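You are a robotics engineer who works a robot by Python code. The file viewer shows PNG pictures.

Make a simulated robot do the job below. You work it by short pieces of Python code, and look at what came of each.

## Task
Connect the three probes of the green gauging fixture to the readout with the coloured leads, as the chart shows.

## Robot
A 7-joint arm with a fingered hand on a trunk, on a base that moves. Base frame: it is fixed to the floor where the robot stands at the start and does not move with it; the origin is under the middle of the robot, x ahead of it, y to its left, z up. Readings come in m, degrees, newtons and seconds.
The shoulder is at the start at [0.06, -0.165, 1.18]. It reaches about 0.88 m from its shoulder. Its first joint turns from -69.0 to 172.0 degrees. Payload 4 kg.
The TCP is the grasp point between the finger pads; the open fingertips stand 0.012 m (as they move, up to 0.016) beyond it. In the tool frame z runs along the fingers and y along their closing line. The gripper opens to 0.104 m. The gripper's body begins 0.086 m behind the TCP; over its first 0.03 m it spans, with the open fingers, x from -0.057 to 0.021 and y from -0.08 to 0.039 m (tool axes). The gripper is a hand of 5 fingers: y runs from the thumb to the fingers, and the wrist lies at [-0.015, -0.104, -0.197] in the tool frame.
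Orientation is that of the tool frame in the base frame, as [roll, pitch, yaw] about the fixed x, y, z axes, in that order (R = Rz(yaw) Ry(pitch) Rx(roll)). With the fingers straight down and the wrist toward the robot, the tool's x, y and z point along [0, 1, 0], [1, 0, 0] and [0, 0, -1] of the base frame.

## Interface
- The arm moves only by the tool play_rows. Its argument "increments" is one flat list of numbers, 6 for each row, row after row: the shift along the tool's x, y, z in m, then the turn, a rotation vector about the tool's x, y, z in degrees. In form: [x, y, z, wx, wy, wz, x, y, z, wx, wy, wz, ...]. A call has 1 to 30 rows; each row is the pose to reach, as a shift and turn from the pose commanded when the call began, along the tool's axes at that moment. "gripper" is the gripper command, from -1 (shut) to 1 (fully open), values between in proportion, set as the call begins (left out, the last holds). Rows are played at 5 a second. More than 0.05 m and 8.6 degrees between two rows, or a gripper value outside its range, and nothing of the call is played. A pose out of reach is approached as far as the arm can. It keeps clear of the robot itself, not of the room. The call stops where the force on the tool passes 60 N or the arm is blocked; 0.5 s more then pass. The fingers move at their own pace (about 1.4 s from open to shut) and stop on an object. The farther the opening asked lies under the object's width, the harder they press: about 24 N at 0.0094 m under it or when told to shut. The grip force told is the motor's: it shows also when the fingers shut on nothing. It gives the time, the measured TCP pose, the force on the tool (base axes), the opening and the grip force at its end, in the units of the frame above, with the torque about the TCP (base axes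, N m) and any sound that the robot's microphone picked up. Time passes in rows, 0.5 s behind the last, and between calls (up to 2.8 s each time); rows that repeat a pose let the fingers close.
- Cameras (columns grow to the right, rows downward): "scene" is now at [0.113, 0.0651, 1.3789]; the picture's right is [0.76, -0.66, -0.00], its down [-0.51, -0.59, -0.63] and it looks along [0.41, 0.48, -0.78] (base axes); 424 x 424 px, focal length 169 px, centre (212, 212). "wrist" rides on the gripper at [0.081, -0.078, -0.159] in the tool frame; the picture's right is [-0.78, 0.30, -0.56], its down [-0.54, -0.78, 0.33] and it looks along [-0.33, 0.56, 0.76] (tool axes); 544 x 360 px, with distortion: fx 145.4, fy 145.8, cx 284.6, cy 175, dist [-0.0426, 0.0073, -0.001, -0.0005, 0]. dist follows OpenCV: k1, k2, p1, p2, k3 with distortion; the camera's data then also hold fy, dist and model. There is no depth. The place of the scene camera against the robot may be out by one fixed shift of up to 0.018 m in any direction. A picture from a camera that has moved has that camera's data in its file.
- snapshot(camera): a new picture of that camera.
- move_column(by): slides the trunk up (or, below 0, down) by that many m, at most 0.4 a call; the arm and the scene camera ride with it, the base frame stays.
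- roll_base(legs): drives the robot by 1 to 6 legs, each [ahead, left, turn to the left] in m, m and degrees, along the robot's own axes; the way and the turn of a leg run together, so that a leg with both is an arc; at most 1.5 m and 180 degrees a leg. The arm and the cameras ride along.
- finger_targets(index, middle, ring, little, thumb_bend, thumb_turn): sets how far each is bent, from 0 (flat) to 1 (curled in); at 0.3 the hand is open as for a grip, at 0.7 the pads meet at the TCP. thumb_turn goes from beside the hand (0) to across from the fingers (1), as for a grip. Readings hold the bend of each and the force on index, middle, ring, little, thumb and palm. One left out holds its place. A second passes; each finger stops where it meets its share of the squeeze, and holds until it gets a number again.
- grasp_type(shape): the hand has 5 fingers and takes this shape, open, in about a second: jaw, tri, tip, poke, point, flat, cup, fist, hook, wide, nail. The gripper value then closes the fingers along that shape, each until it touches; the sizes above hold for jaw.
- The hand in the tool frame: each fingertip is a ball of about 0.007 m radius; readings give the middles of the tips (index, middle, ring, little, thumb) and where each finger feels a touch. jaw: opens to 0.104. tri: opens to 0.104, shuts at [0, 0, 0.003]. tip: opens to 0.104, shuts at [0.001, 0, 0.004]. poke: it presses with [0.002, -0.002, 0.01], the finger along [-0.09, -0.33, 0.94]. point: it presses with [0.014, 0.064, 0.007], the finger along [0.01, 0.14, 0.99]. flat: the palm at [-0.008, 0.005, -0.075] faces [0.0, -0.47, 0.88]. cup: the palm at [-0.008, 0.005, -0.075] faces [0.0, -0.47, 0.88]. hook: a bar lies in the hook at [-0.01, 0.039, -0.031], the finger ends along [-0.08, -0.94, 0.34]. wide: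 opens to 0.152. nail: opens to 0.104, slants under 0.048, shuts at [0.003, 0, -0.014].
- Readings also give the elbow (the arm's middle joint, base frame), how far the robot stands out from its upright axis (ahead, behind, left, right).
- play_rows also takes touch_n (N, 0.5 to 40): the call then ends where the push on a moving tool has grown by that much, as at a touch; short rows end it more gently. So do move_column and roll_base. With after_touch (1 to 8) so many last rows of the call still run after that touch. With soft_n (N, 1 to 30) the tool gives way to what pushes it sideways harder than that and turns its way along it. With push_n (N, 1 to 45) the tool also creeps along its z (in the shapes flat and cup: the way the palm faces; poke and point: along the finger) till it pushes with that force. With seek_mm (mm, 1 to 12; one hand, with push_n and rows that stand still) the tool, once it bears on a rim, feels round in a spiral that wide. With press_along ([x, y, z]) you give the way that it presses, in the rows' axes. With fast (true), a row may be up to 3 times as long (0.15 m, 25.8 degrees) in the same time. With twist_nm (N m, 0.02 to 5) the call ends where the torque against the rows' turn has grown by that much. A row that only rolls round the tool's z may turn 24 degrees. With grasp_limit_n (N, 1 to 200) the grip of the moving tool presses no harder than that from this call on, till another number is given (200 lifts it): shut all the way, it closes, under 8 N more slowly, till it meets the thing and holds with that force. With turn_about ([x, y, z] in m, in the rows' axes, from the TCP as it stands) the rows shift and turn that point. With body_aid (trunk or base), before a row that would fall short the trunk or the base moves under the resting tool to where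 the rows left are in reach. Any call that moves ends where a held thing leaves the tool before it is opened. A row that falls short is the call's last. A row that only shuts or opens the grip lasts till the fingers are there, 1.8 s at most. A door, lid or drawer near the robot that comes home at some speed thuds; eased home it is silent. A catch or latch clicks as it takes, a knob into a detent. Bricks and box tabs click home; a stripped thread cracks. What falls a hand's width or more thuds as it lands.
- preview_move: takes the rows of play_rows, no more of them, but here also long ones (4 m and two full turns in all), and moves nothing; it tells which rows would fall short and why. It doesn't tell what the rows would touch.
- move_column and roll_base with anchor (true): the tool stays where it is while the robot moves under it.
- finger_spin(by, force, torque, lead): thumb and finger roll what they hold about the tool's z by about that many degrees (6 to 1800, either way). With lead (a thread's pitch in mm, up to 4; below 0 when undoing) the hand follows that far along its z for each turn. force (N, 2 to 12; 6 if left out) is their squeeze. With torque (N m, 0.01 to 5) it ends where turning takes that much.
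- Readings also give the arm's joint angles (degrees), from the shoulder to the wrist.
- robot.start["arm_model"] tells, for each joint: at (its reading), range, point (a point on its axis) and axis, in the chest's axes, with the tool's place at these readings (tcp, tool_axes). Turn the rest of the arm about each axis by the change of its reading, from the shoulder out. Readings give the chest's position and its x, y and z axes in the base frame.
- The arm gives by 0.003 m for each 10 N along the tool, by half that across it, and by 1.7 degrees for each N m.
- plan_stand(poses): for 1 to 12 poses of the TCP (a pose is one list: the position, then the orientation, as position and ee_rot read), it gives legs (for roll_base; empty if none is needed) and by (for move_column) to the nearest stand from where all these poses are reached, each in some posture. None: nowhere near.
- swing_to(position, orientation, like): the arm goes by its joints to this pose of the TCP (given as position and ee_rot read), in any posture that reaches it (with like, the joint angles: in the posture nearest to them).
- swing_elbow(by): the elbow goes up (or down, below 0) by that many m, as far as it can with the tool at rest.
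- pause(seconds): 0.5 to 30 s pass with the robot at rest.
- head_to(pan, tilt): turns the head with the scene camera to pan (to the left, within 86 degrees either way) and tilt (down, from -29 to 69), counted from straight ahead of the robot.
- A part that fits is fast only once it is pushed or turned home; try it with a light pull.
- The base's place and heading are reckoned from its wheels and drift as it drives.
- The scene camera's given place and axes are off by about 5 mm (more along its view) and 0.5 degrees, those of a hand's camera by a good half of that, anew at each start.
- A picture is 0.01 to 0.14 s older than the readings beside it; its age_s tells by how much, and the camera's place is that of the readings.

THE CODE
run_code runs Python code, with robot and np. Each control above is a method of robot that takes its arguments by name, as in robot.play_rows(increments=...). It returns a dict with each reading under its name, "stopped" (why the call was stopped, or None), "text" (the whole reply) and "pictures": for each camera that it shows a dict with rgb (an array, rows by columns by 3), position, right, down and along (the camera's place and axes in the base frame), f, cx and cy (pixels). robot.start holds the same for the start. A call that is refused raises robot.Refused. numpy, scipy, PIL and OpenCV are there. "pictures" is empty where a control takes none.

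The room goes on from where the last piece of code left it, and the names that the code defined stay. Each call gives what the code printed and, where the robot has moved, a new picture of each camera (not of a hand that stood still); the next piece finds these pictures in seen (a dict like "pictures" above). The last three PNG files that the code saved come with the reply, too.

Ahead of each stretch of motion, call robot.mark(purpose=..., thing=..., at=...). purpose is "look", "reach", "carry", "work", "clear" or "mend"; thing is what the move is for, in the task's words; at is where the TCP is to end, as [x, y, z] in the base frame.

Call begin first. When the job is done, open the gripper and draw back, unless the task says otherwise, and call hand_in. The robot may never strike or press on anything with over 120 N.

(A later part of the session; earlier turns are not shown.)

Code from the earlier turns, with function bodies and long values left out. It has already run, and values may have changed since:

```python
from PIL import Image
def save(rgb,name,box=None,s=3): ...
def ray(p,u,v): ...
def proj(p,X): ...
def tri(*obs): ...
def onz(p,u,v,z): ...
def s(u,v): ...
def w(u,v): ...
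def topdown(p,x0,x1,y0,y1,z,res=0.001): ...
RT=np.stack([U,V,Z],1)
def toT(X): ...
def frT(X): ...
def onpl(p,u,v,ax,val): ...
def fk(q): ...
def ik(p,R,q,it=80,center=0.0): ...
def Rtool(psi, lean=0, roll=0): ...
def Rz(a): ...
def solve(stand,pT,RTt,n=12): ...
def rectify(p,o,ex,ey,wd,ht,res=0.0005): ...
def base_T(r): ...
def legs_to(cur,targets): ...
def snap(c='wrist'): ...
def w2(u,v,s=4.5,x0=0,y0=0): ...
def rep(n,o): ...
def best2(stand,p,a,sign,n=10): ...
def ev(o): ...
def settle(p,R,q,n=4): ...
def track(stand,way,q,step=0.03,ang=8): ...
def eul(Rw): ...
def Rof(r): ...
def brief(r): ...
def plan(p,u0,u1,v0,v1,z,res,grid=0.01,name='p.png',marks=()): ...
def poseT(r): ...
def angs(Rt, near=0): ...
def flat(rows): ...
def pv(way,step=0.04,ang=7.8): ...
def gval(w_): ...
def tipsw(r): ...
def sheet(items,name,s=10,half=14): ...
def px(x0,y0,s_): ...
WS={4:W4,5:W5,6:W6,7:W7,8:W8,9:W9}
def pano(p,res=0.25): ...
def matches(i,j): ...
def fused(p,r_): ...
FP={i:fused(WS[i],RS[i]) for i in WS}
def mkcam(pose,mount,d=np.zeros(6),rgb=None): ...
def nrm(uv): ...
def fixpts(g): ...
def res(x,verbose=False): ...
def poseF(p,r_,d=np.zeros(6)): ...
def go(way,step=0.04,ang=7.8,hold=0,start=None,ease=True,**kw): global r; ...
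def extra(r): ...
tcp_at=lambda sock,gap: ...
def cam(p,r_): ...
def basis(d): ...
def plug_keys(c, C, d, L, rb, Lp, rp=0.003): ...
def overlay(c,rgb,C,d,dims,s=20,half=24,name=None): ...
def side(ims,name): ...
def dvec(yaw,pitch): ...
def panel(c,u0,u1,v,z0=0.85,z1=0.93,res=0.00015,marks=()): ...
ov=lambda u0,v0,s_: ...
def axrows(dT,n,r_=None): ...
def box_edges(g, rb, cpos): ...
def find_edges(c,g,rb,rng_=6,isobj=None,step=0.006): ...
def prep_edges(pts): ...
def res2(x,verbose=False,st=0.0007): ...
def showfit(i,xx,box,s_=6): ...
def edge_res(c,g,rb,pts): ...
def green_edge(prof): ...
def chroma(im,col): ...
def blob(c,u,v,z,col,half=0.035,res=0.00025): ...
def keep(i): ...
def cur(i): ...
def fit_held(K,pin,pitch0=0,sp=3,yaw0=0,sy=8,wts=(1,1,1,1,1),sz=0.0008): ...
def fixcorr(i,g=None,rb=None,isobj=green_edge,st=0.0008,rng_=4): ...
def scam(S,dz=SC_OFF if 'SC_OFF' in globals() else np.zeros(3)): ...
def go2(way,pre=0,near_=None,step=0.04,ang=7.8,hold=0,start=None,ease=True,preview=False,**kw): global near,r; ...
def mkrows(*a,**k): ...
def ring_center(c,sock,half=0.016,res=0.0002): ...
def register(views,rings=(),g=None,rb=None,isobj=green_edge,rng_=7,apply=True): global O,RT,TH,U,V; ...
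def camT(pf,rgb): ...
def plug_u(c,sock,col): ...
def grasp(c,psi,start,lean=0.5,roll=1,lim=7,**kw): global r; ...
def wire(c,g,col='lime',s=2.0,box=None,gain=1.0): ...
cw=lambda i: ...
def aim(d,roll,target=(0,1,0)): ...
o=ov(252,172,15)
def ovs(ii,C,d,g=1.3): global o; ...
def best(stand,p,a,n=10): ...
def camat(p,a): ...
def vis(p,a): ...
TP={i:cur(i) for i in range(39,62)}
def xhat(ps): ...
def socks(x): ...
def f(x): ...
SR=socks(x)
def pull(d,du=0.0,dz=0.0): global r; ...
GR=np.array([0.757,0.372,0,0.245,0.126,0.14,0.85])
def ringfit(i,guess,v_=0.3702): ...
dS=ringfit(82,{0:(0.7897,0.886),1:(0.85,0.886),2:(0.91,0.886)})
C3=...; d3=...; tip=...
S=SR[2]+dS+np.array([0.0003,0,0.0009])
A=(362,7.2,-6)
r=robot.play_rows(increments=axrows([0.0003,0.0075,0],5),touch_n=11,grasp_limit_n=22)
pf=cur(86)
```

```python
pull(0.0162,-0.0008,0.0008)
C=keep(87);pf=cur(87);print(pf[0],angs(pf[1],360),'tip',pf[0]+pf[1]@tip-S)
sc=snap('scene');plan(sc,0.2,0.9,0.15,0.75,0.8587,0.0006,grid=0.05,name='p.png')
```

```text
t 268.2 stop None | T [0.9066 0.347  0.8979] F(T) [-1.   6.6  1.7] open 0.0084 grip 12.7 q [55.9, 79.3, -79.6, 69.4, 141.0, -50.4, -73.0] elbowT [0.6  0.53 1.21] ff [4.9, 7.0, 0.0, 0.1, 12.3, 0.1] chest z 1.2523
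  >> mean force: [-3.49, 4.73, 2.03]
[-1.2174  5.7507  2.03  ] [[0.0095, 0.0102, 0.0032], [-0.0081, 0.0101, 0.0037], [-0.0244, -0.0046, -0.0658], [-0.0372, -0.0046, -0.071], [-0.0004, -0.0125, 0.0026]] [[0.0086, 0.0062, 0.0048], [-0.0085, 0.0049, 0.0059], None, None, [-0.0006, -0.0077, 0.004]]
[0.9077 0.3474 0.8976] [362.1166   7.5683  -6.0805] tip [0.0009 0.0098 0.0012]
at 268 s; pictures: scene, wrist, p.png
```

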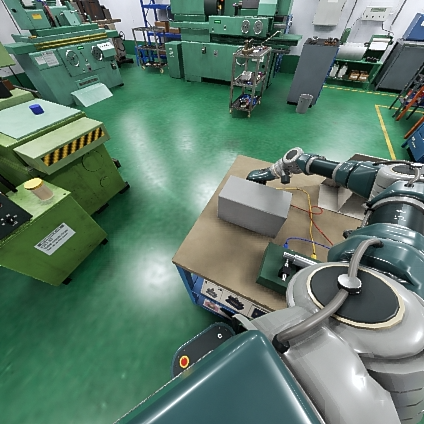

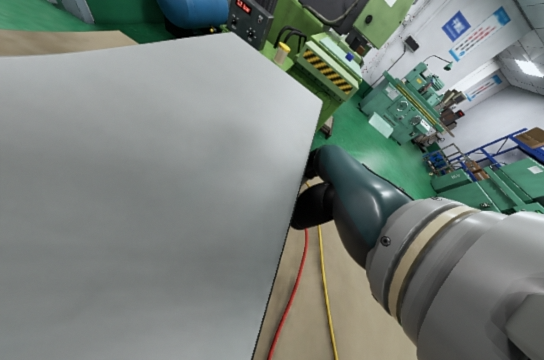

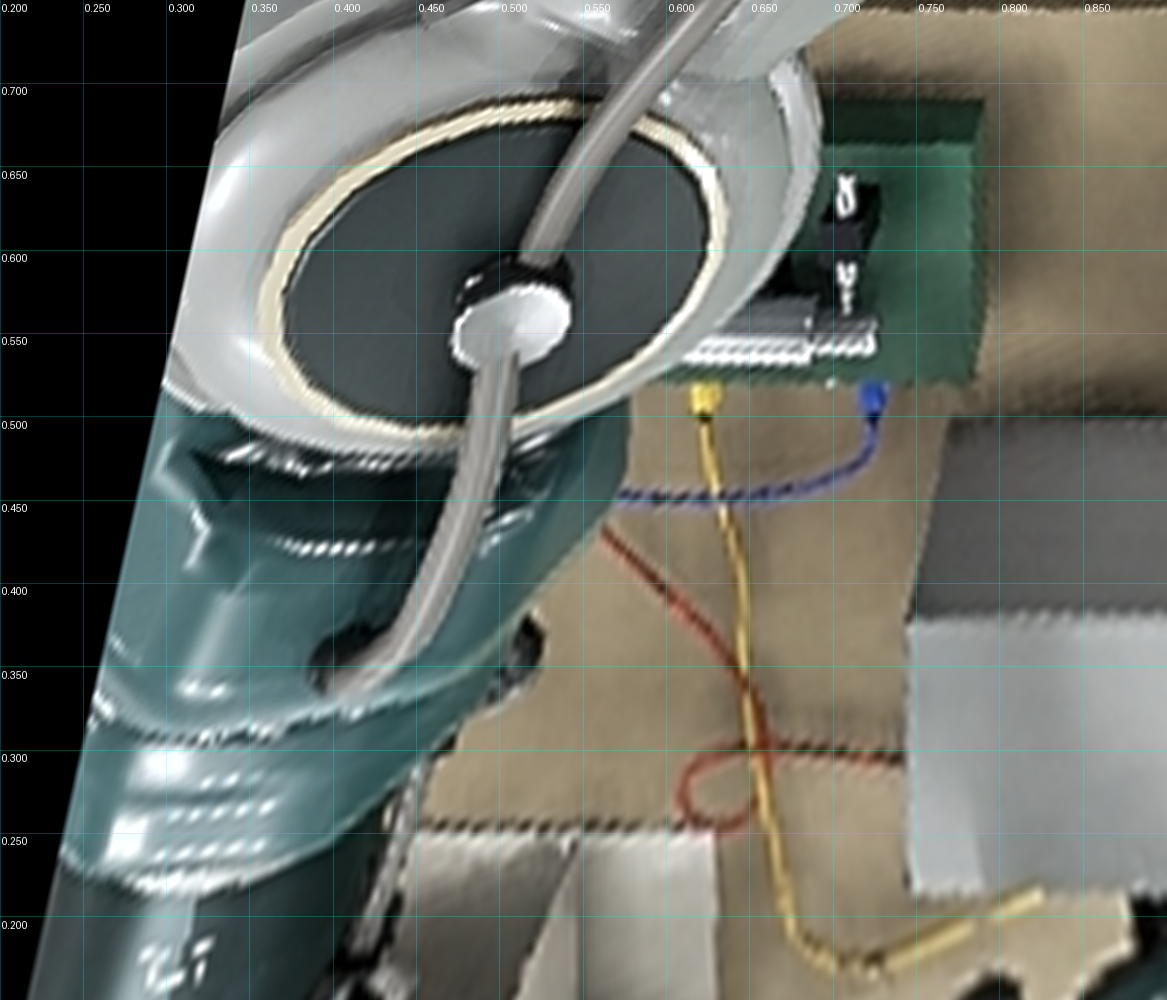

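```python
u,v=pf[0][:2]
way=[((u-0.002,v-0.008,0.912),(362,8,-6)),((u-0.015,v-0.04,0.945),(359,7,-4)),((0.78,0.308,0.975),(342,3,0)),((0.675,0.35,0.975),(320,3,0)),((0.52,0.395,0.955),(275,5,0)),((0.392,0.412,0.90),(245,7,1))]
Y=go2(way+[((0.39,0.413,0.86),(245,7,1))],pre=2,near_=362,step=0.04,start=pf,preview=True)
```

```text
22 every row is in reach
fingertips at the last pose, as now bent (base frame): [[0.732, 0.532, 0.857], [0.716, 0.532, 0.854], [0.69, 0.547, 0.922], [0.678, 0.547, 0.925], [0.724, 0.555, 0.856]]
at 268 s; pictures: scene, wrist
```

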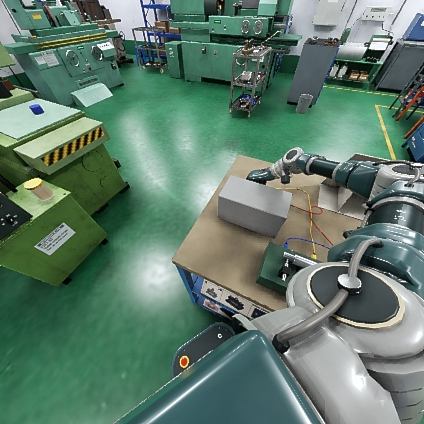

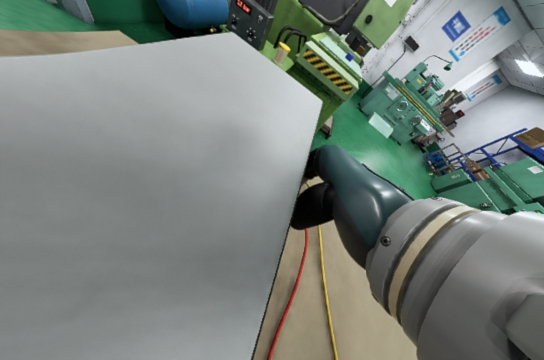

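```python
way[1]=((u-0.015,v-0.055,0.945),(359,7,-4))
robot.mark(purpose='clear',thing='red plug in readout socket C',at=frT(way[1][0]).tolist())
go2(way[:2],pre=2,near_=362,step=0.02,start=pf,gripper=gval(0.03))
C=keep(88);save(WS[88]['rgb'],'a.png',box=(170,110,310,240),s=8)
robot.mark(purpose='reach',thing='blue lead free plug',at=frT((0.39,0.413,0.862)).tolist())
go2(way[2:],near_=359,step=0.04)
C=keep(89);print(cur(89)[0])
plan(C,0.33,0.45,0.35,0.47,0.8587,0.00013,name='p.png',marks=toT(tipsw(r)));print(blob(C,0.392,0.412,0.8587,'b'))
```

```text
t 272.3 stop None | T [0.8906 0.2899 0.9436] F(T) [ 0.   0.  -0.1] open 0.0284 grip 0.0 q [62.5, 77.1, -76.3, 58.2, 133.7, -60.7, -68.2] elbowT [0.61 0.53 1.21] ff [0.1, 0.0, 0.0, 0.0, 0.0, 0.0] chest z 1.2517
  rows 7 ang [358.9   6.7  -4. ] err mm [-2.1 -2.5 -1.4]
t 276.9 stop None | T [0.3942 0.4094 0.9016] F(T) [ 0.1 -0.  -0.1] open 0.0284 grip 0.0 q [42.3, 124.1, -118.8, 93.8, 141.1, 9.4, 11.4] elbowT [0.46 0.67 1.38] ff [0.0, 0.0, 0.0, 0.0, 0.0, 0.0] chest z 1.2513
  rows 17 ang [245.1   7.2   0.8] err mm [ 2.2 -2.6  1.6]
[0.3954 0.4093 0.9017]
(array([0.3965, 0.4088]), np.float64(170.30167538242233), array([0.0139, 0.0232]))
at 277 s; pictures: scene, wrist, a.png, p.png
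```

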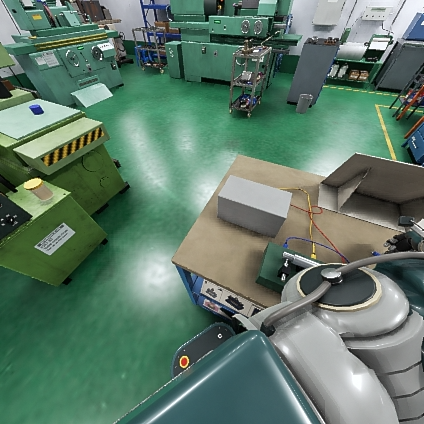

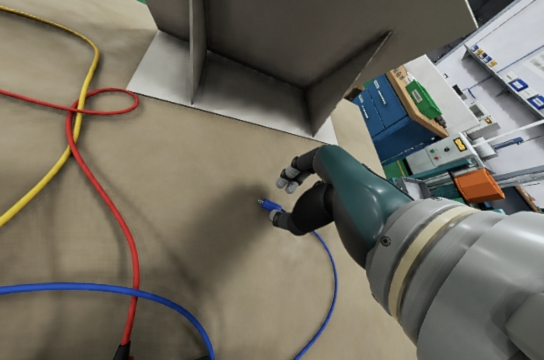

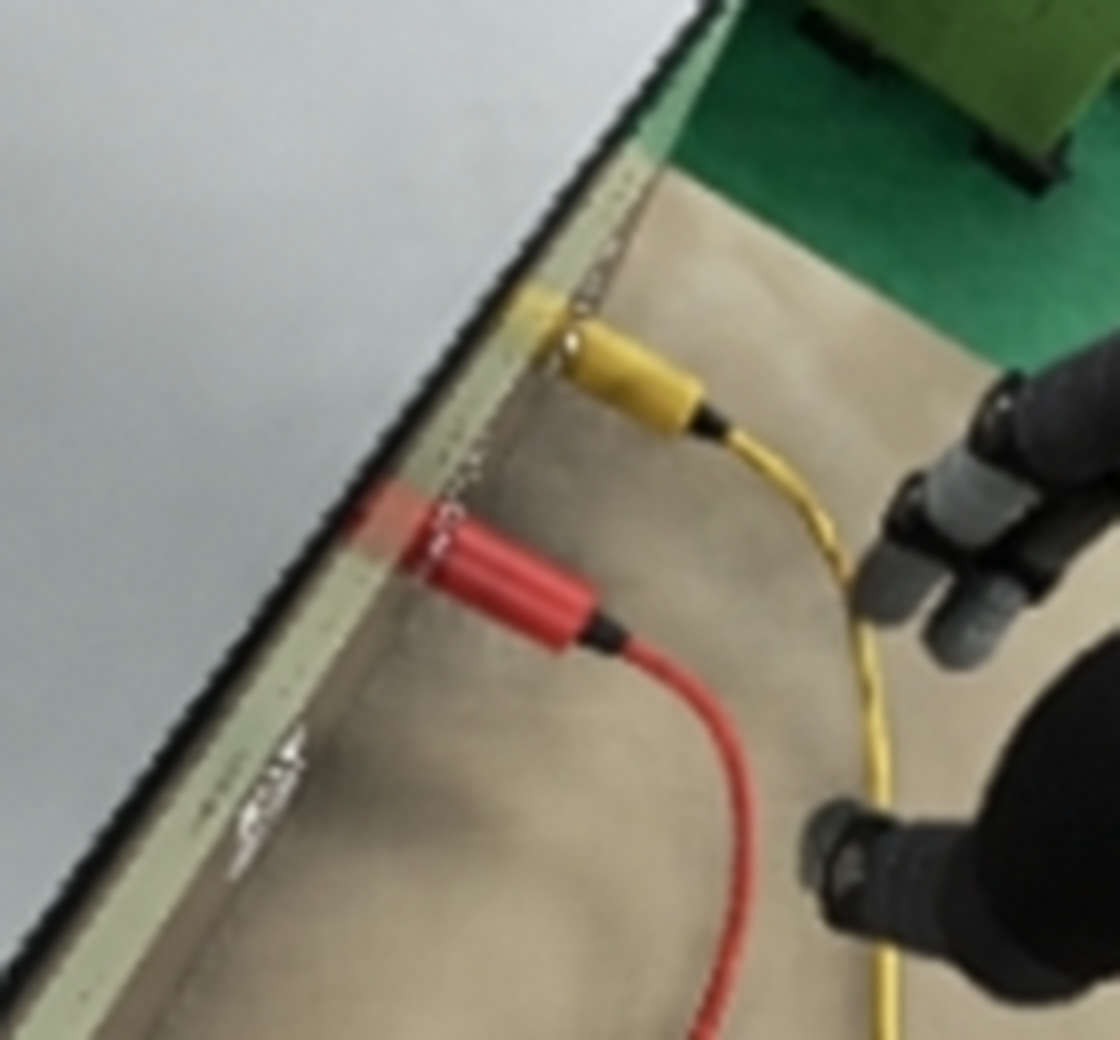

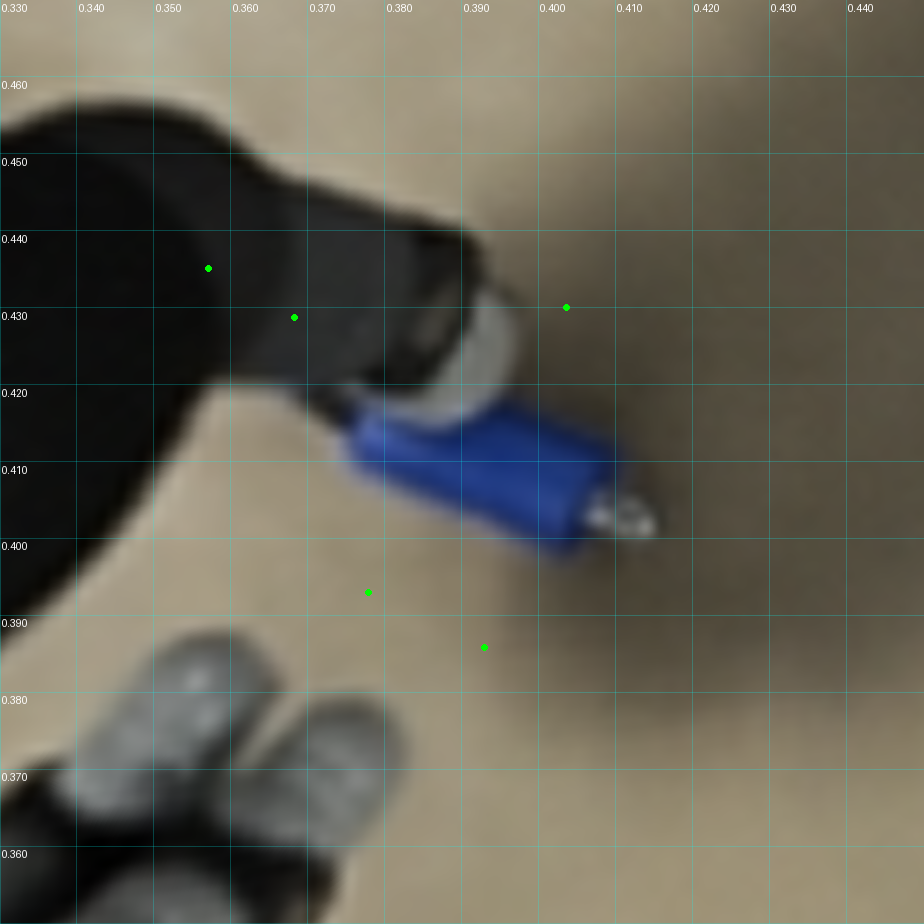

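```python
psB=247.7;g=np.array([0.3923,0.4105])-0.0035*xhat(psB)
SA=SR[0]+dS+np.array([0.0003,0,0.0006]);tip=np.array([0.0295,-0.001,0.0075]);A=(360,7,0);Ra=Rtool(*A)
wayc=[((g[0]+0.002,g[1],0.888),(psB+2,7,1)),((0.45,0.405,0.945),(272,6,0)),((0.60,0.385,0.955),(315,4,0)),((0.70,0.345,0.955),(340,3,0)),((0.775,0.31,0.925),(352,5,0)),(tcp_at(SA,0.04),A)]
Y=go2([((g[0],g[1],0.862),(psB,7,1))]+wayc+[(tcp_at(SA,-0.012),A)],near_=245,step=0.04,start=cur(89),preview=True)
```

```text
19 every row is in reach
fingertips at the last pose, as now bent (base frame): [[1.127, 0.672, 0.891], [1.134, 0.657, 0.889], [1.118, 0.623, 0.945], [1.122, 0.611, 0.951], [1.09, 0.645, 0.891]]
at 277 s; pictures: scene, wrist
```

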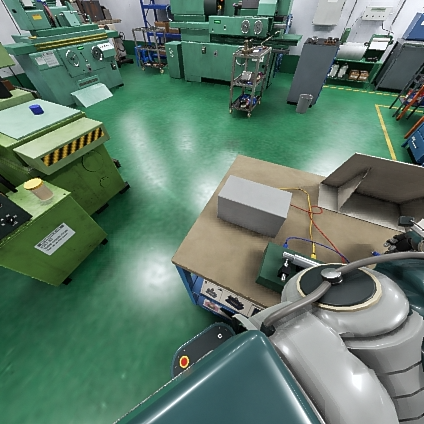

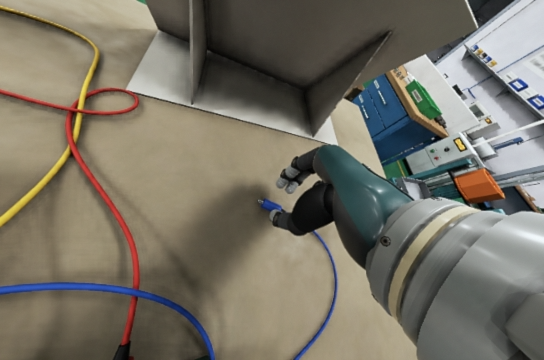

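```python
grasp(g,psB,cur(89),lean=7)
C=keep(90);print(cur(90)[0]);ovs((90,),np.array([0.0042,-0.001,0.004]),dvec(0,7),g=1.8)
```

```text
t 279.5 stop stopped in row 10: the force on the tool changed by as much as was asked; the commanded pose now lies on the row's line, as far along as the tool got | T [0.3866 0.4127 0.8638] F(T) [-0.9  0.5  2.1] open 0.0285 grip 0.0 q [53.1, 121.3, -127.7, 89.0, 135.4, 9.7, 11.5] elbowT [0.45 0.68 1.34] ff [0.1, 2.0, 0.1, 0.2, 0.0, 0.0] chest z 1.2513
  rows 10 ang [247.2   6.9   0.9] err mm [-2.4  0.8  6.8]
  >> stopped in row 10: the force on the tool changed by as much as was asked; the commanded pose now lies on the row's line, as far along as the tool got
[None, [-0.0132, 0.0206, 0.0114], None, None, None]
t 281.8 stop None | T [0.3877 0.4131 0.8633] F(T) [0.9 0.  1.9] open 0.0096 grip 6.9 q [53.3, 121.4, -127.8, 89.0, 135.3, 9.6, 11.6] elbowT [0.45 0.68 1.34] ff [5.0, 2.9, 0.0, 0.1, 7.7, 0.0] chest z 1.2514
  >> mean force: [0.26, 0.27, 2.76]
[[0.0087, 0.0103, 0.0047], [-0.0089, 0.0121, 0.003], [-0.0251, -0.0063, -0.0648], [-0.0369, -0.0063, -0.068], [-0.0009, -0.0146, 0.0035]] [[0.0076, 0.0052, 0.0054], [-0.0075, 0.0066, 0.0049], None, None, [0.0001, -0.0086, 0.0043]]
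[0.3887 0.4138 0.8634]
origin 251 173
at 282 s; pictures: scene, wrist, sh.png
```

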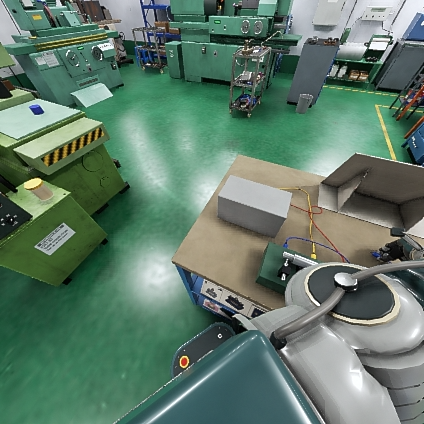

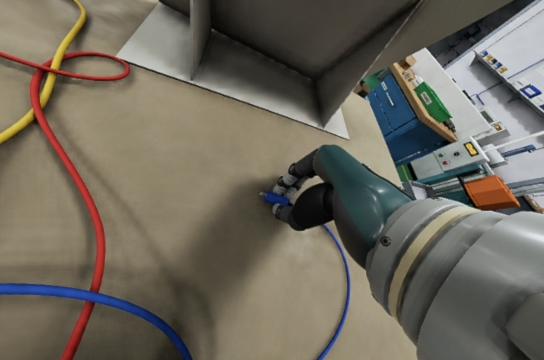

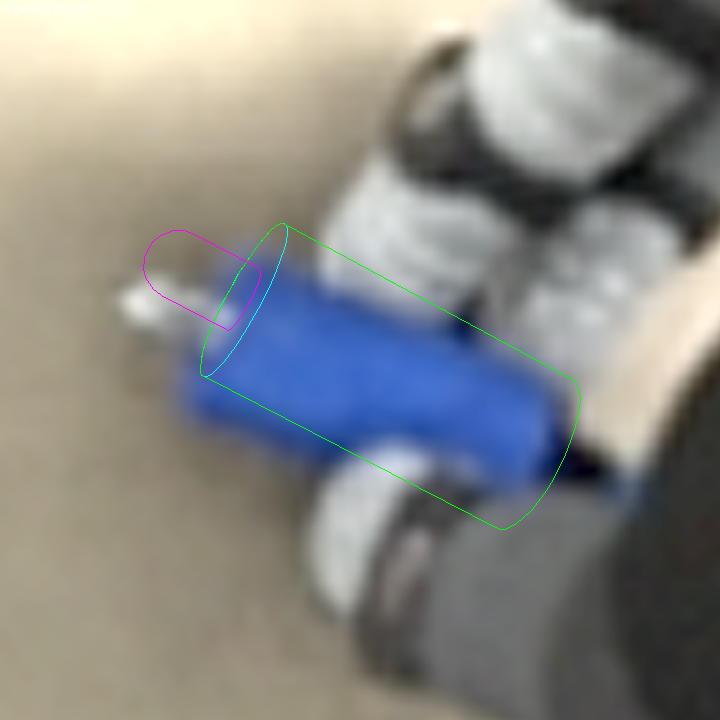

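```python
C2,d2,t2=fit_held([o(116,292),o(248,245),o(180,410),o(556,395),o(470,520)],(0,-0.0017,0.0042),pitch0=7,sp=1,yaw0=-6,sy=3,wts=(1,1,1,0.7,0))
ovs((90,),C2,d2,g=1.6);print('lying axis',cur(90)[0]+cur(90)[1]@C2)
tip=t2.copy();A=aim(d2,6);Ra=Rtool(*A);S=SA.copy();print(A,S,tcp_at(S,0.028))
p0=cur(90)[0]
wayc=[((p0[0]+0.002,p0[1],0.888),(psB+2,7,1)),((0.45,0.405,0.945),(272,6,0)),((0.60,0.385,0.955),(315,4,0)),((0.70,0.343,0.95),(338,3,2)),((0.765,0.318,0.92),(348,5,5)),(tcp_at(S,0.028),A)]
Y=go2(wayc+[(tcp_at(S,-0.012),A)],near_=247,step=0.025,start=cur(90),preview=True)
```

```text
C [ 0.0049 -0.0029  0.0048] yaw,pitch [-5.5  6.9] sd [1.3 1. ] tip [ 0.0299 -0.0053  0.0079] res [-1.   0.5  0.3  1.1  0.6 -1.6  0.3 -0.2  0.   0.  -0.5  0.1 -0.1  0.2]
origin 250 174
lying axis [0.3949 0.4144 0.8592]
(np.float64(354.5161209651078), np.float64(6.328413573962936), 6) [0.7903 0.3688 0.8925] [0.7931 0.3099 0.8964]
23 every row is in reach
fingertips at the last pose, as now bent (base frame): [[1.119, 0.668, 0.888], [1.127, 0.652, 0.888], [1.125, 0.626, 0.955], [1.129, 0.614, 0.958], [1.1, 0.65, 0.892]]
at 282 s; pictures: scene, wrist, sh.png
```

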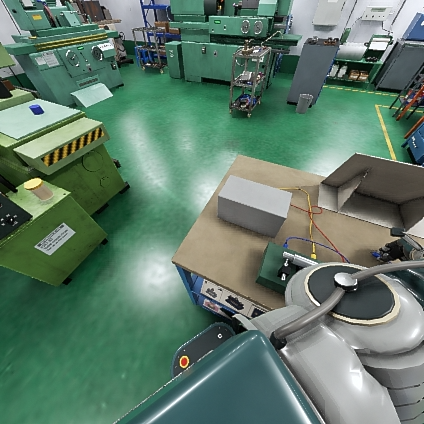

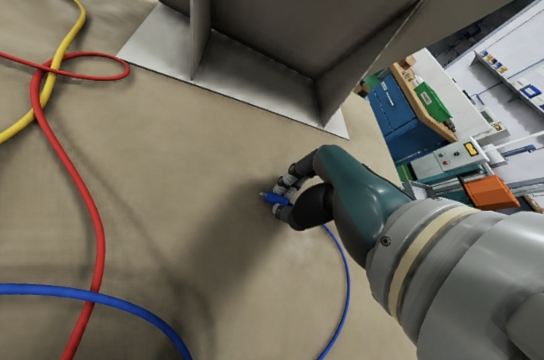

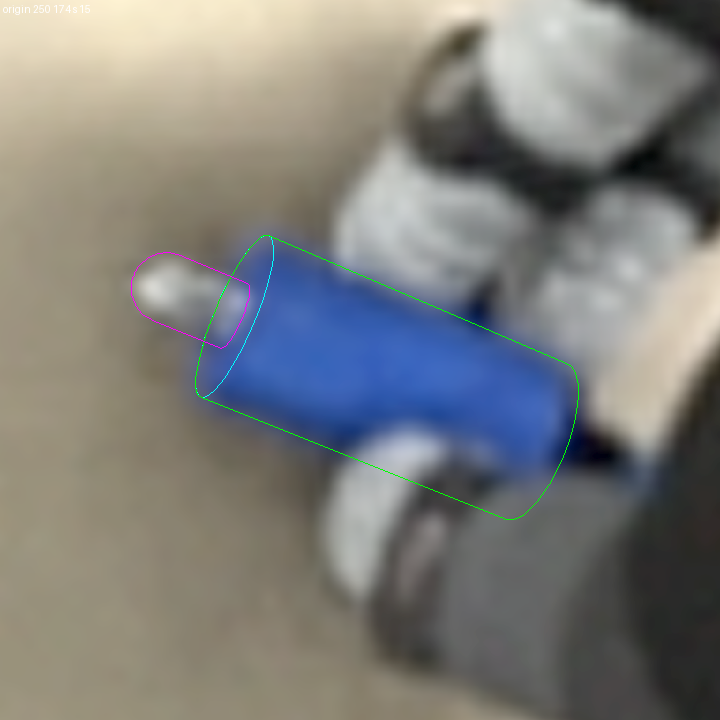

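```python
robot.mark(purpose='carry',thing='blue plug to readout socket A',at=frT(tcp_at(S,0.0)).tolist())
go2(wayc,near_=247,step=0.025,start=cur(90),grasp_limit_n=11)
print(r['fingertips'],r.get('touch'))
C=keep(91);print(cur(91)[0],angs(cur(91)[1],360))
save(WS[91]['rgb'],'w.png',s=2)
ovs((90,91),C2,d2,g=1.5)
sc=snap('scene');save(sc['rgb'],'s.png',box=(190,130,424,300),s=5.5)
```

```text
t 287.1 stop None | T [0.7925 0.3121 0.8926] F(T) [ 0.4 -0.5 -0.1] open 0.0087 grip 10.8 q [84.9, 86.5, -113.3, 67.0, 136.6, -52.9, -68.2] elbowT [0.57 0.54 1.24] ff [5.9, 4.2, 0.1, 0.0, 9.9, 0.0] chest z 1.25
  rows 21 ang [354.5   6.2   6. ] err mm [-0.6  2.2 -3.8]
[[0.0091, 0.0092, 0.0044], [-0.0093, 0.0107, 0.0029], [-0.0247, -0.0036, -0.065], [-0.0364, -0.0058, -0.07], [-0.0009, -0.0146, 0.0035]] [[0.0078, 0.0056, 0.0052], [-0.0076, 0.0072, 0.0033], None, None, [0.0005, -0.0098, 0.005]]
[0.7927 0.3128 0.8931] [354.5233   6.2918   5.9684]
origin 250 174
at 287 s; pictures: scene, wrist, w.png, sh.png, s.png
```

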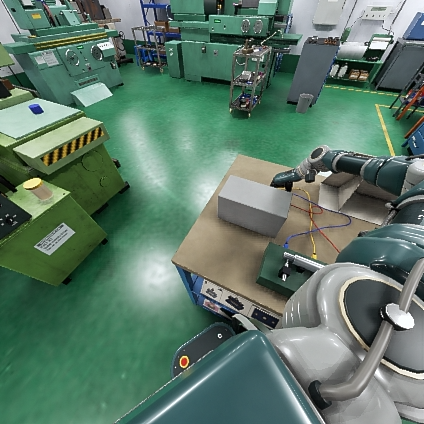

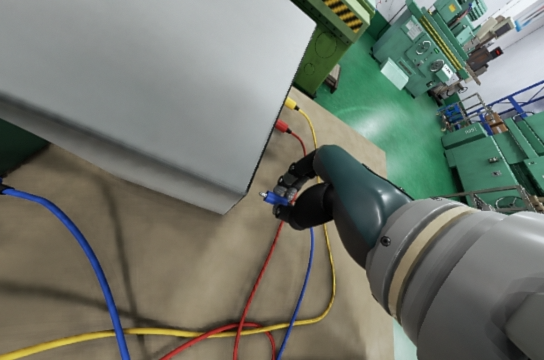

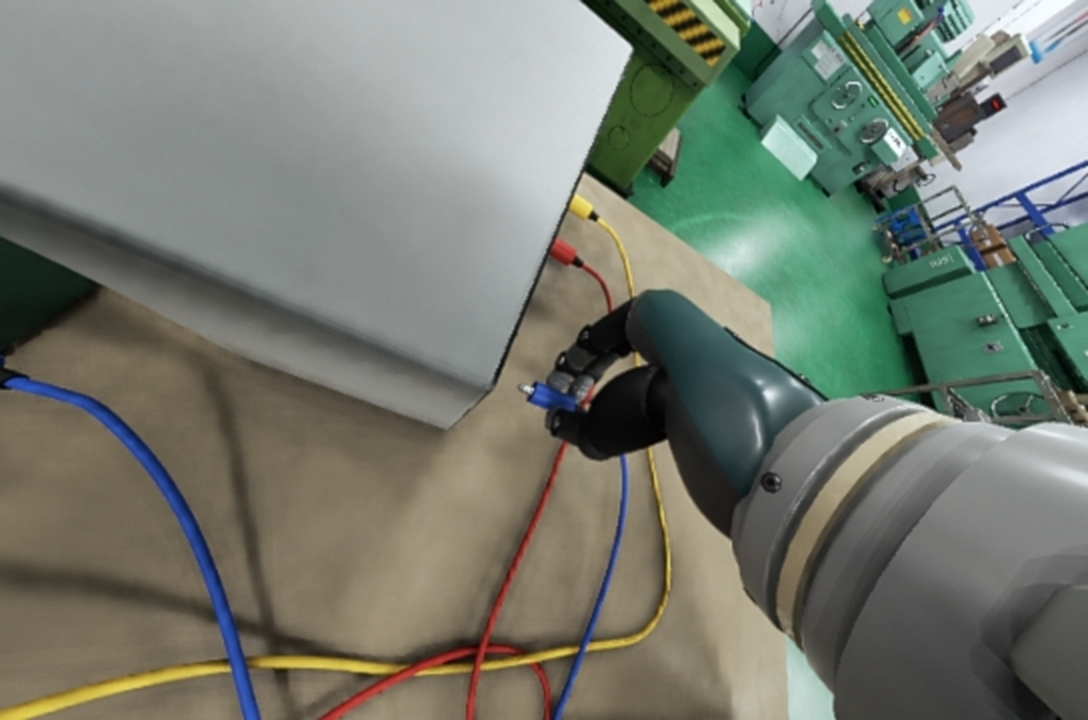

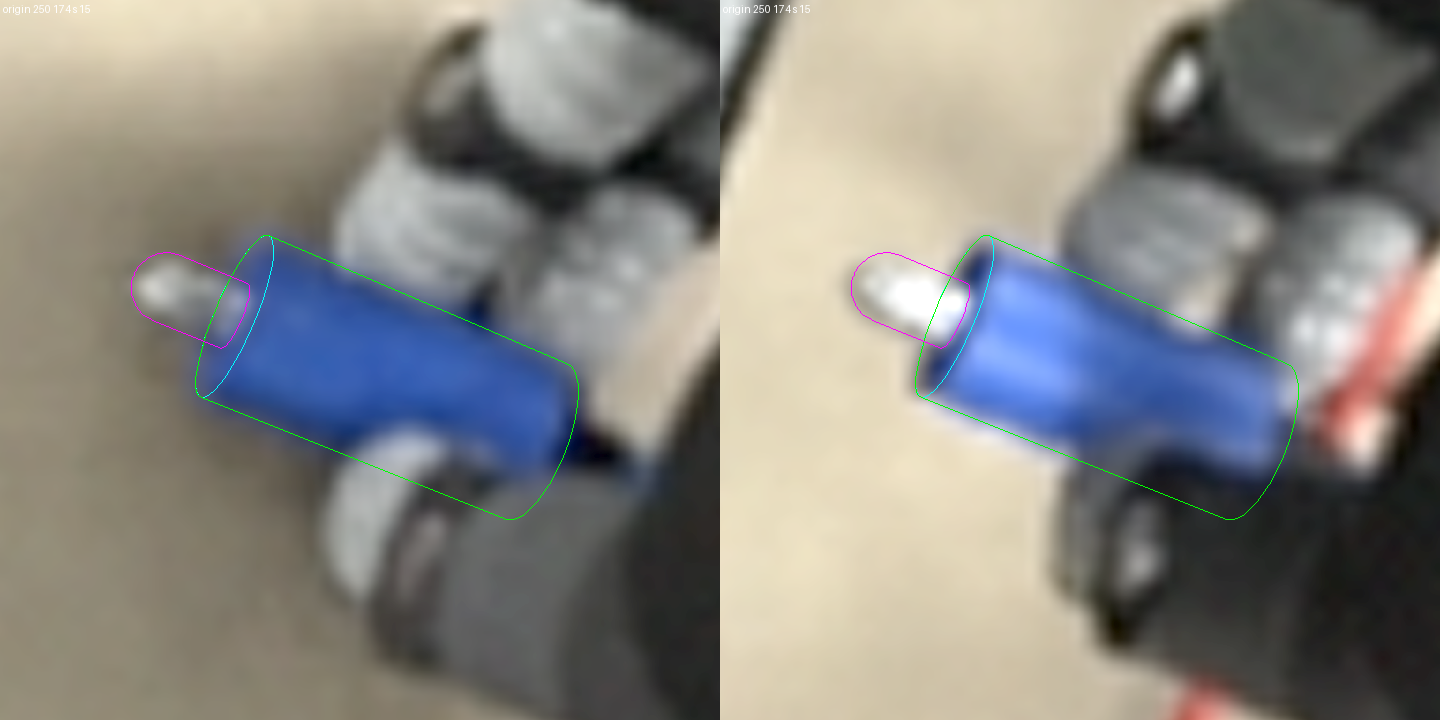

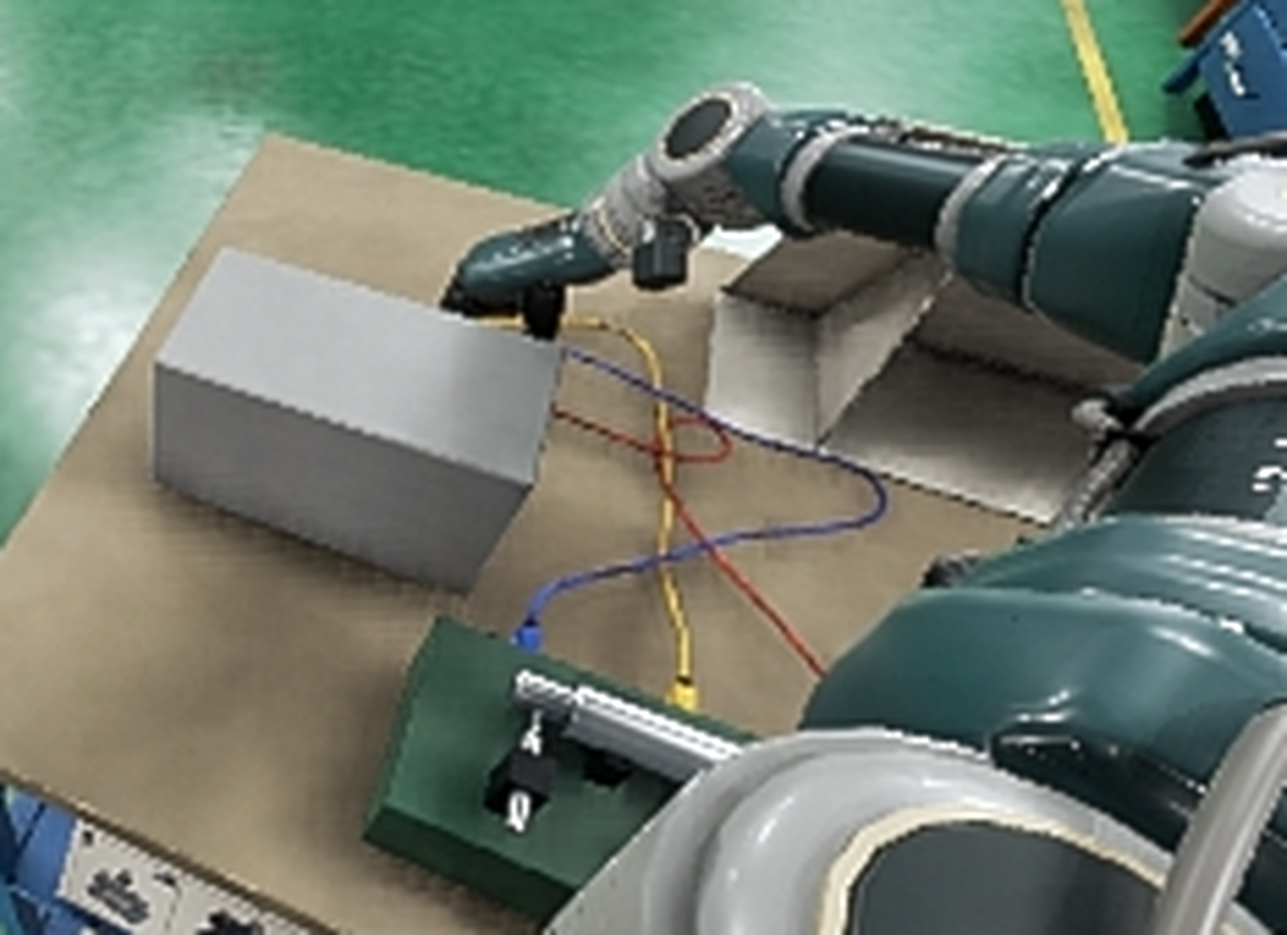

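```python
print(plug_u(C,SR[2]+dS+[0,-0.008,0.001],'r'),(SR[2]+dS))
tip=np.array([0.0298,-0.0052,0.0079]);S=SA.copy();S[2]=0.8933
robot.mark(purpose='work',thing='blue plug into readout socket A',at=frT(tcp_at(S,-0.012)).tolist())
go2([(tcp_at(S,0.007)-[0,0,0.001],A)],near_=355,step=0.006,ang=2,start=cur(91))
C=keep(92);pf=cur(92);print(pf[0],angs(pf[1],360),'tip',pf[0]+pf[1]@tip-S)
```

```text
(np.float64(0.9036068460481085), np.float64(0.0178)) [0.9063 0.3687 0.8919]
t 288.5 stop None | T [0.7923 0.3304 0.8972] F(T) [ 0.  -0.4 -0.3] open 0.0086 grip 11.2 q [85.3, 89.0, -112.5, 72.2, 133.0, -52.0, -64.5] elbowT [0.55 0.55 1.24] ff [5.3, 4.6, 0.0, 0.1, 9.7, 0.0] chest z 1.25
  rows 5 ang [354.7   6.8   6.2] err mm [-0.7 -0.5  0.9]
[0.7928 0.3308 0.8971] [354.6887   6.8257   6.219 ] tip [-0.0003 -0.0072  0.0001]
at 289 s; pictures: scene, wrist
```

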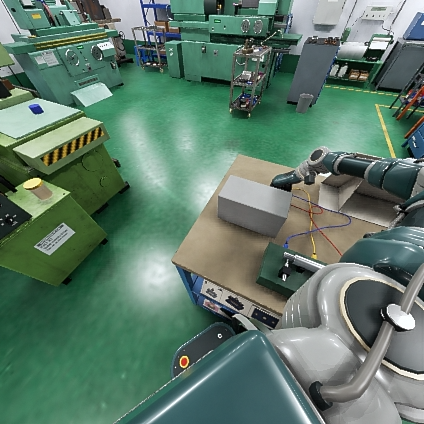

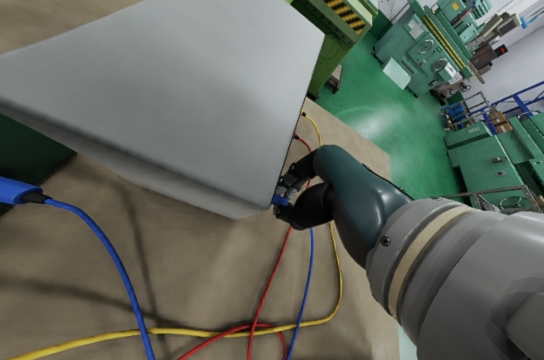

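```python
def edgeU(c,zs=(0.86,0.98)):
    # rectify the panel plane near the left edge
    return panel(c,0.735,0.80,0.372,0.85,0.995,res=0.0002)
FP[162]=(frT(TP[62][0]),RT@TP[62][1]);WS[162]=WS[62]
FP[163]=(frT(TP[63][0]),RT@TP[63][1]);WS[163]=WS[63]
ims=[]
for i,sh in((162,np.zeros(3)),(91,dS),(92,dS)):
    c=cw(i);plan(c,0.73+sh[0],0.79+sh[0],0.35+sh[1],0.50+sh[1],0.851,0.00018,name='t.png',marks=[(0.757+sh[0],0.372+sh[1]),(0.757+sh[0],0.44+sh[1])]);ims.append(Image.open('t.png').copy())
side(ims,'a.png')
G2=GR.copy();G2[:2]+=dS[:2];G2[0]=0.757+dS[0]
wire(cw(91),G2,s=5,box=(120,110,330,240)).save('b.png')
```

```text
at 289 s; pictures: t.png, a.png, b.png
```

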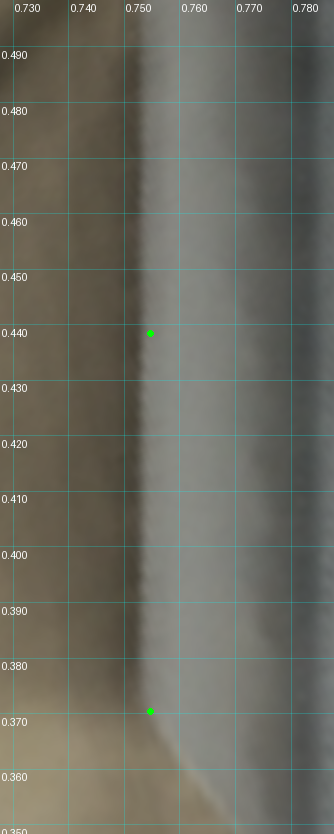

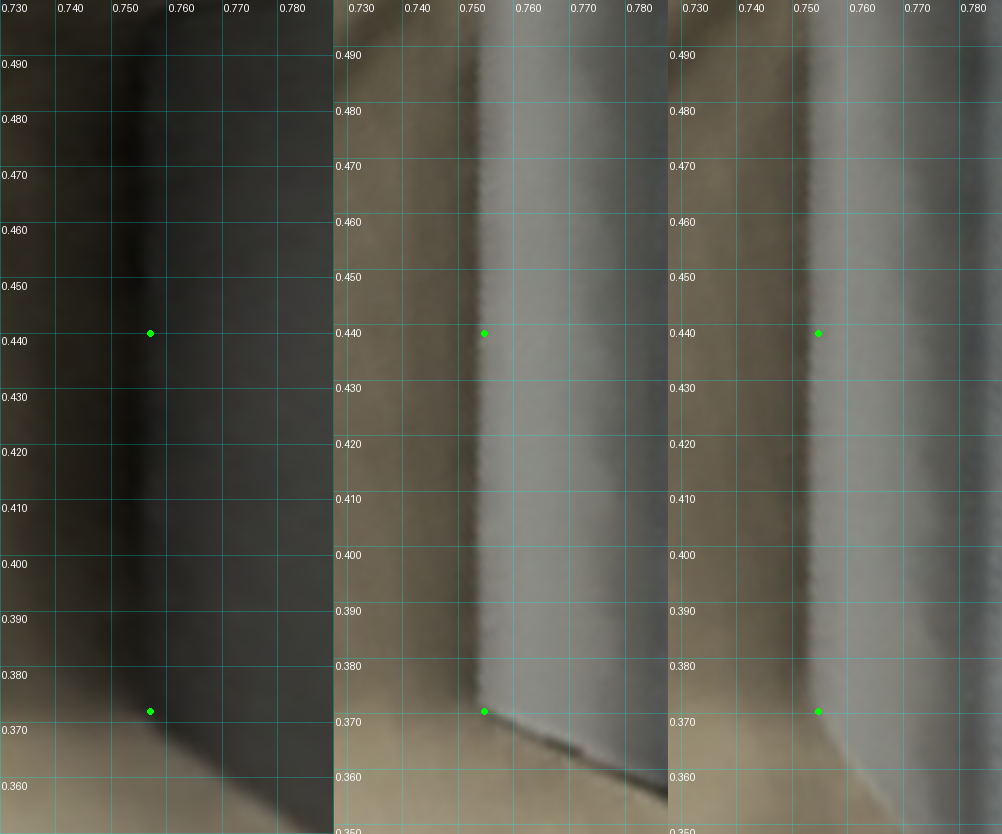

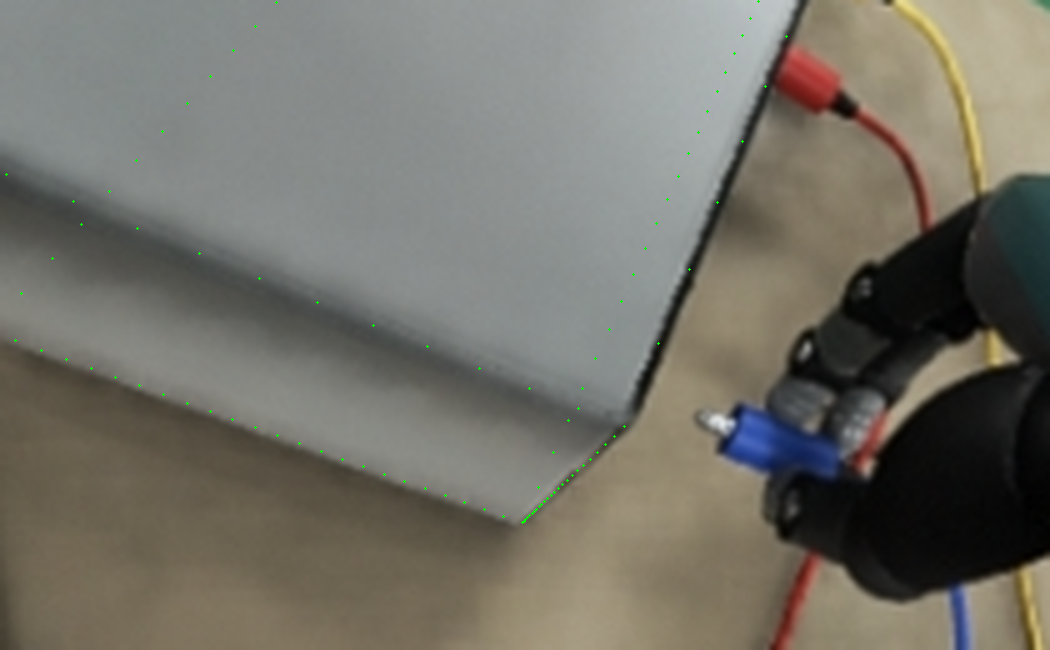

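```python
S[0]-=0.0003;S[2]=0.893
go2([(tcp_at(S,0.002),A),(tcp_at(S,-0.012),A)],near_=355,step=0.003,ang=2,start=pf,touch_n=3,ease=False)
print(r['fingertips'],r.get('touch'))
C=keep(93);pf=cur(93);print(pf[0],angs(pf[1],360),'tip',pf[0]+pf[1]@tip-S)
```

```text
t 290.2 stop stopped in row 6: the force on the tool changed by as much as was asked; the commanded pose now lies on the row's line, as far along as the tool got | T [0.7927 0.3396 0.8971] F(T) [ 0.7  0.1 -0.3] open 0.0096 grip 10.9 q [85.2, 90.9, -111.9, 75.9, 131.2, -50.5, -62.9] elbowT [0.54 0.56 1.24] ff [6.5, 4.0, 0.1, 0.1, 9.4, 0.0] chest z 1.25
  rows 7 ang [354.7   6.5   6. ] err mm [  0.  -10.4   0.1]
  >> stopped in row 6: the force on the tool changed by as much as was asked; the commanded pose now lies on the row's line, as far along as the tool got
[[0.0096, 0.0102, 0.0039], [-0.0087, 0.0119, 0.0032], [-0.0247, -0.0036, -0.065], [-0.0364, -0.0058, -0.07], [-0.0011, -0.0135, 0.0024]] [[0.0096, 0.0042, 0.0053], [-0.007, 0.0073, 0.0041], None, None, [-0.0001, -0.0087, 0.0046]]
[0.7927 0.3403 0.8969] [354.6766   6.5098   5.9336] tip [-0.      0.0024 -0.    ]
at 290 s; pictures: scene, wrist
```

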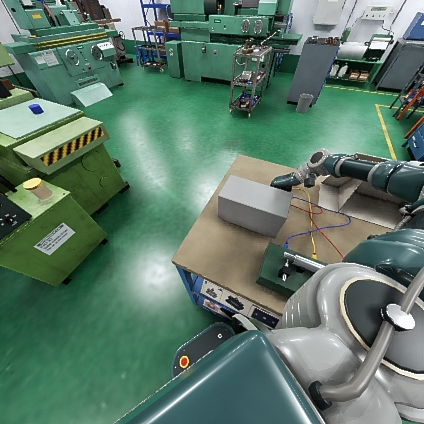

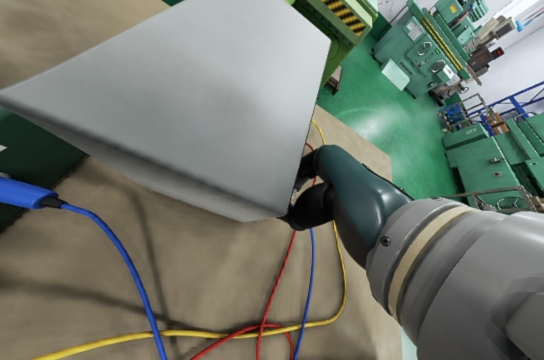

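```python
r=robot.play_rows(increments=axrows([0.0008,0.006,0.0005],4),touch_n=8,grasp_limit_n=16);brief(r);extra(r);print(np.array(r['ft_torque'])@RT,r['fingertips'],r.get('touch'))
C=keep(94);pf=cur(94);print(pf[0],angs(pf[1],360),'tip',pf[0]+pf[1]@tip-S)
```

```text
t 291.4 stop None | T [0.7938 0.3432 0.8976] F(T) [ 1.1 -5.6  0.5] open 0.0082 grip 15.3 q [85.2, 91.7, -111.6, 77.3, 130.1, -49.9, -62.0] elbowT [0.54 0.56 1.24] ff [8.2, 7.4, 0.0, 0.0, 13.3, 0.0] chest z 1.2512
[-0.0497  0.0116 -0.03  ] [[0.0083, 0.0089, 0.0043], [-0.0092, 0.0107, 0.0027], [-0.0247, -0.0036, -0.065], [-0.0364, -0.0058, -0.07], [-0.0006, -0.0124, 0.0029]] [[0.0075, 0.0055, 0.0054], [-0.0075, 0.0069, 0.0038], None, None, [-0.0012, -0.0089, 0.0049]]
[0.7943 0.343  0.8977] [354.4865   6.2317   5.8653] tip [0.0016 0.005  0.0007]
at 291 s; pictures: scene, wrist
```

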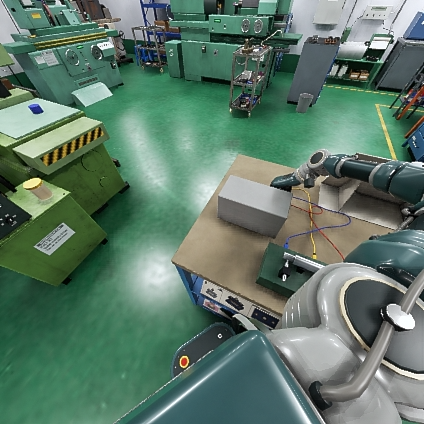

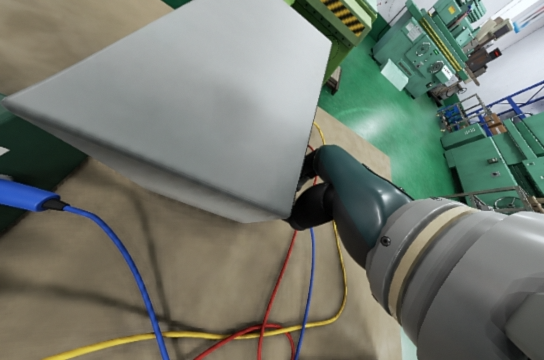

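```python
r=robot.play_rows(increments=axrows([0.0006,0.014,0.0003],9),touch_n=15,grasp_limit_n=21);brief(r);extra(r);print(np.array(r['ft_torque'])@RT,r['fingertips'],r.get('touch'))
C=keep(95);pf=cur(95);print(pf[0],angs(pf[1],360),'tip',pf[0]+pf[1]@tip-S)
```

```text
t 293.5 stop None | T [0.7938 0.3515 0.8996] F(T) [  1.  -16.2   1.2] open 0.0065 grip 21.4 q [85.1, 93.8, -110.6, 81.3, 127.3, -48.5, -59.6] elbowT [0.53 0.56 1.24] ff [10.8, 8.4, 0.0, 0.0, 17.9, 0.0] chest z 1.2495
  >> heard: snap
[-0.0579 -0.0066 -0.05  ] [[0.0071, 0.0091, 0.0046], [-0.0111, 0.0112, 0.0031], [-0.0247, -0.0036, -0.065], [-0.0364, -0.0058, -0.07], [-0.003, -0.0121, 0.0024]] [[0.0069, 0.0047, 0.0059], [-0.0109, 0.0063, 0.004], None, None, [-0.0036, -0.0081, 0.0055]]
[0.7934 0.3523 0.9002] [354.445    5.5958   5.7633] tip [0.0007 0.0143 0.0028]
at 293 s; pictures: scene, wrist
```

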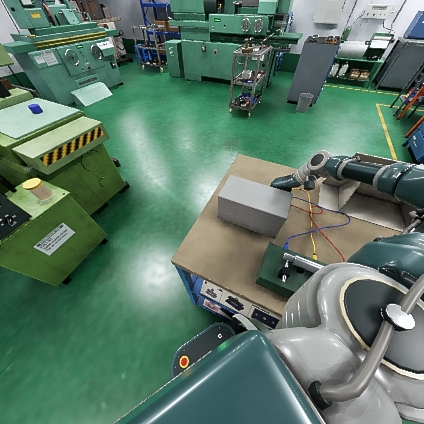

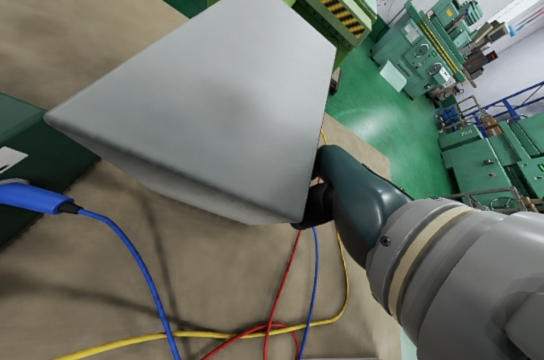

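```python
pull(0.0145,-0.0008,0.0003)
C=keep(96);pf=cur(96);print(pf[0],angs(pf[1],360),'tip',pf[0]+pf[1]@tip-S)
```

```text
t 294.7 stop None | T [0.7918 0.3478 0.8981] F(T) [-0.1  2.8  3.1] open 0.0078 grip 13.0 q [84.5, 91.7, -111.2, 77.4, 130.4, -50.2, -62.3] elbowT [0.54 0.56 1.24] ff [8.1, 4.2, 0.1, 0.0, 12.4, 0.0] chest z 1.2503
  >> mean force: [-1.17, 2.1, 2.76]
[-0.1951  2.396   2.76  ] [[0.0088, 0.0083, 0.0041], [-0.0089, 0.0108, 0.0033], [-0.0247, -0.0036, -0.065], [-0.0364, -0.0058, -0.07], [-0.0003, -0.0122, 0.0033]] [[0.0083, 0.0052, 0.0054], [-0.0078, 0.0059, 0.0044], None, None, [0.0021, -0.0085, 0.0049]]
[0.7927 0.3474 0.8982] [354.9236   6.45     5.9816] tip [-0.0002  0.0095  0.0013]
at 295 s; pictures: scene, wrist
```

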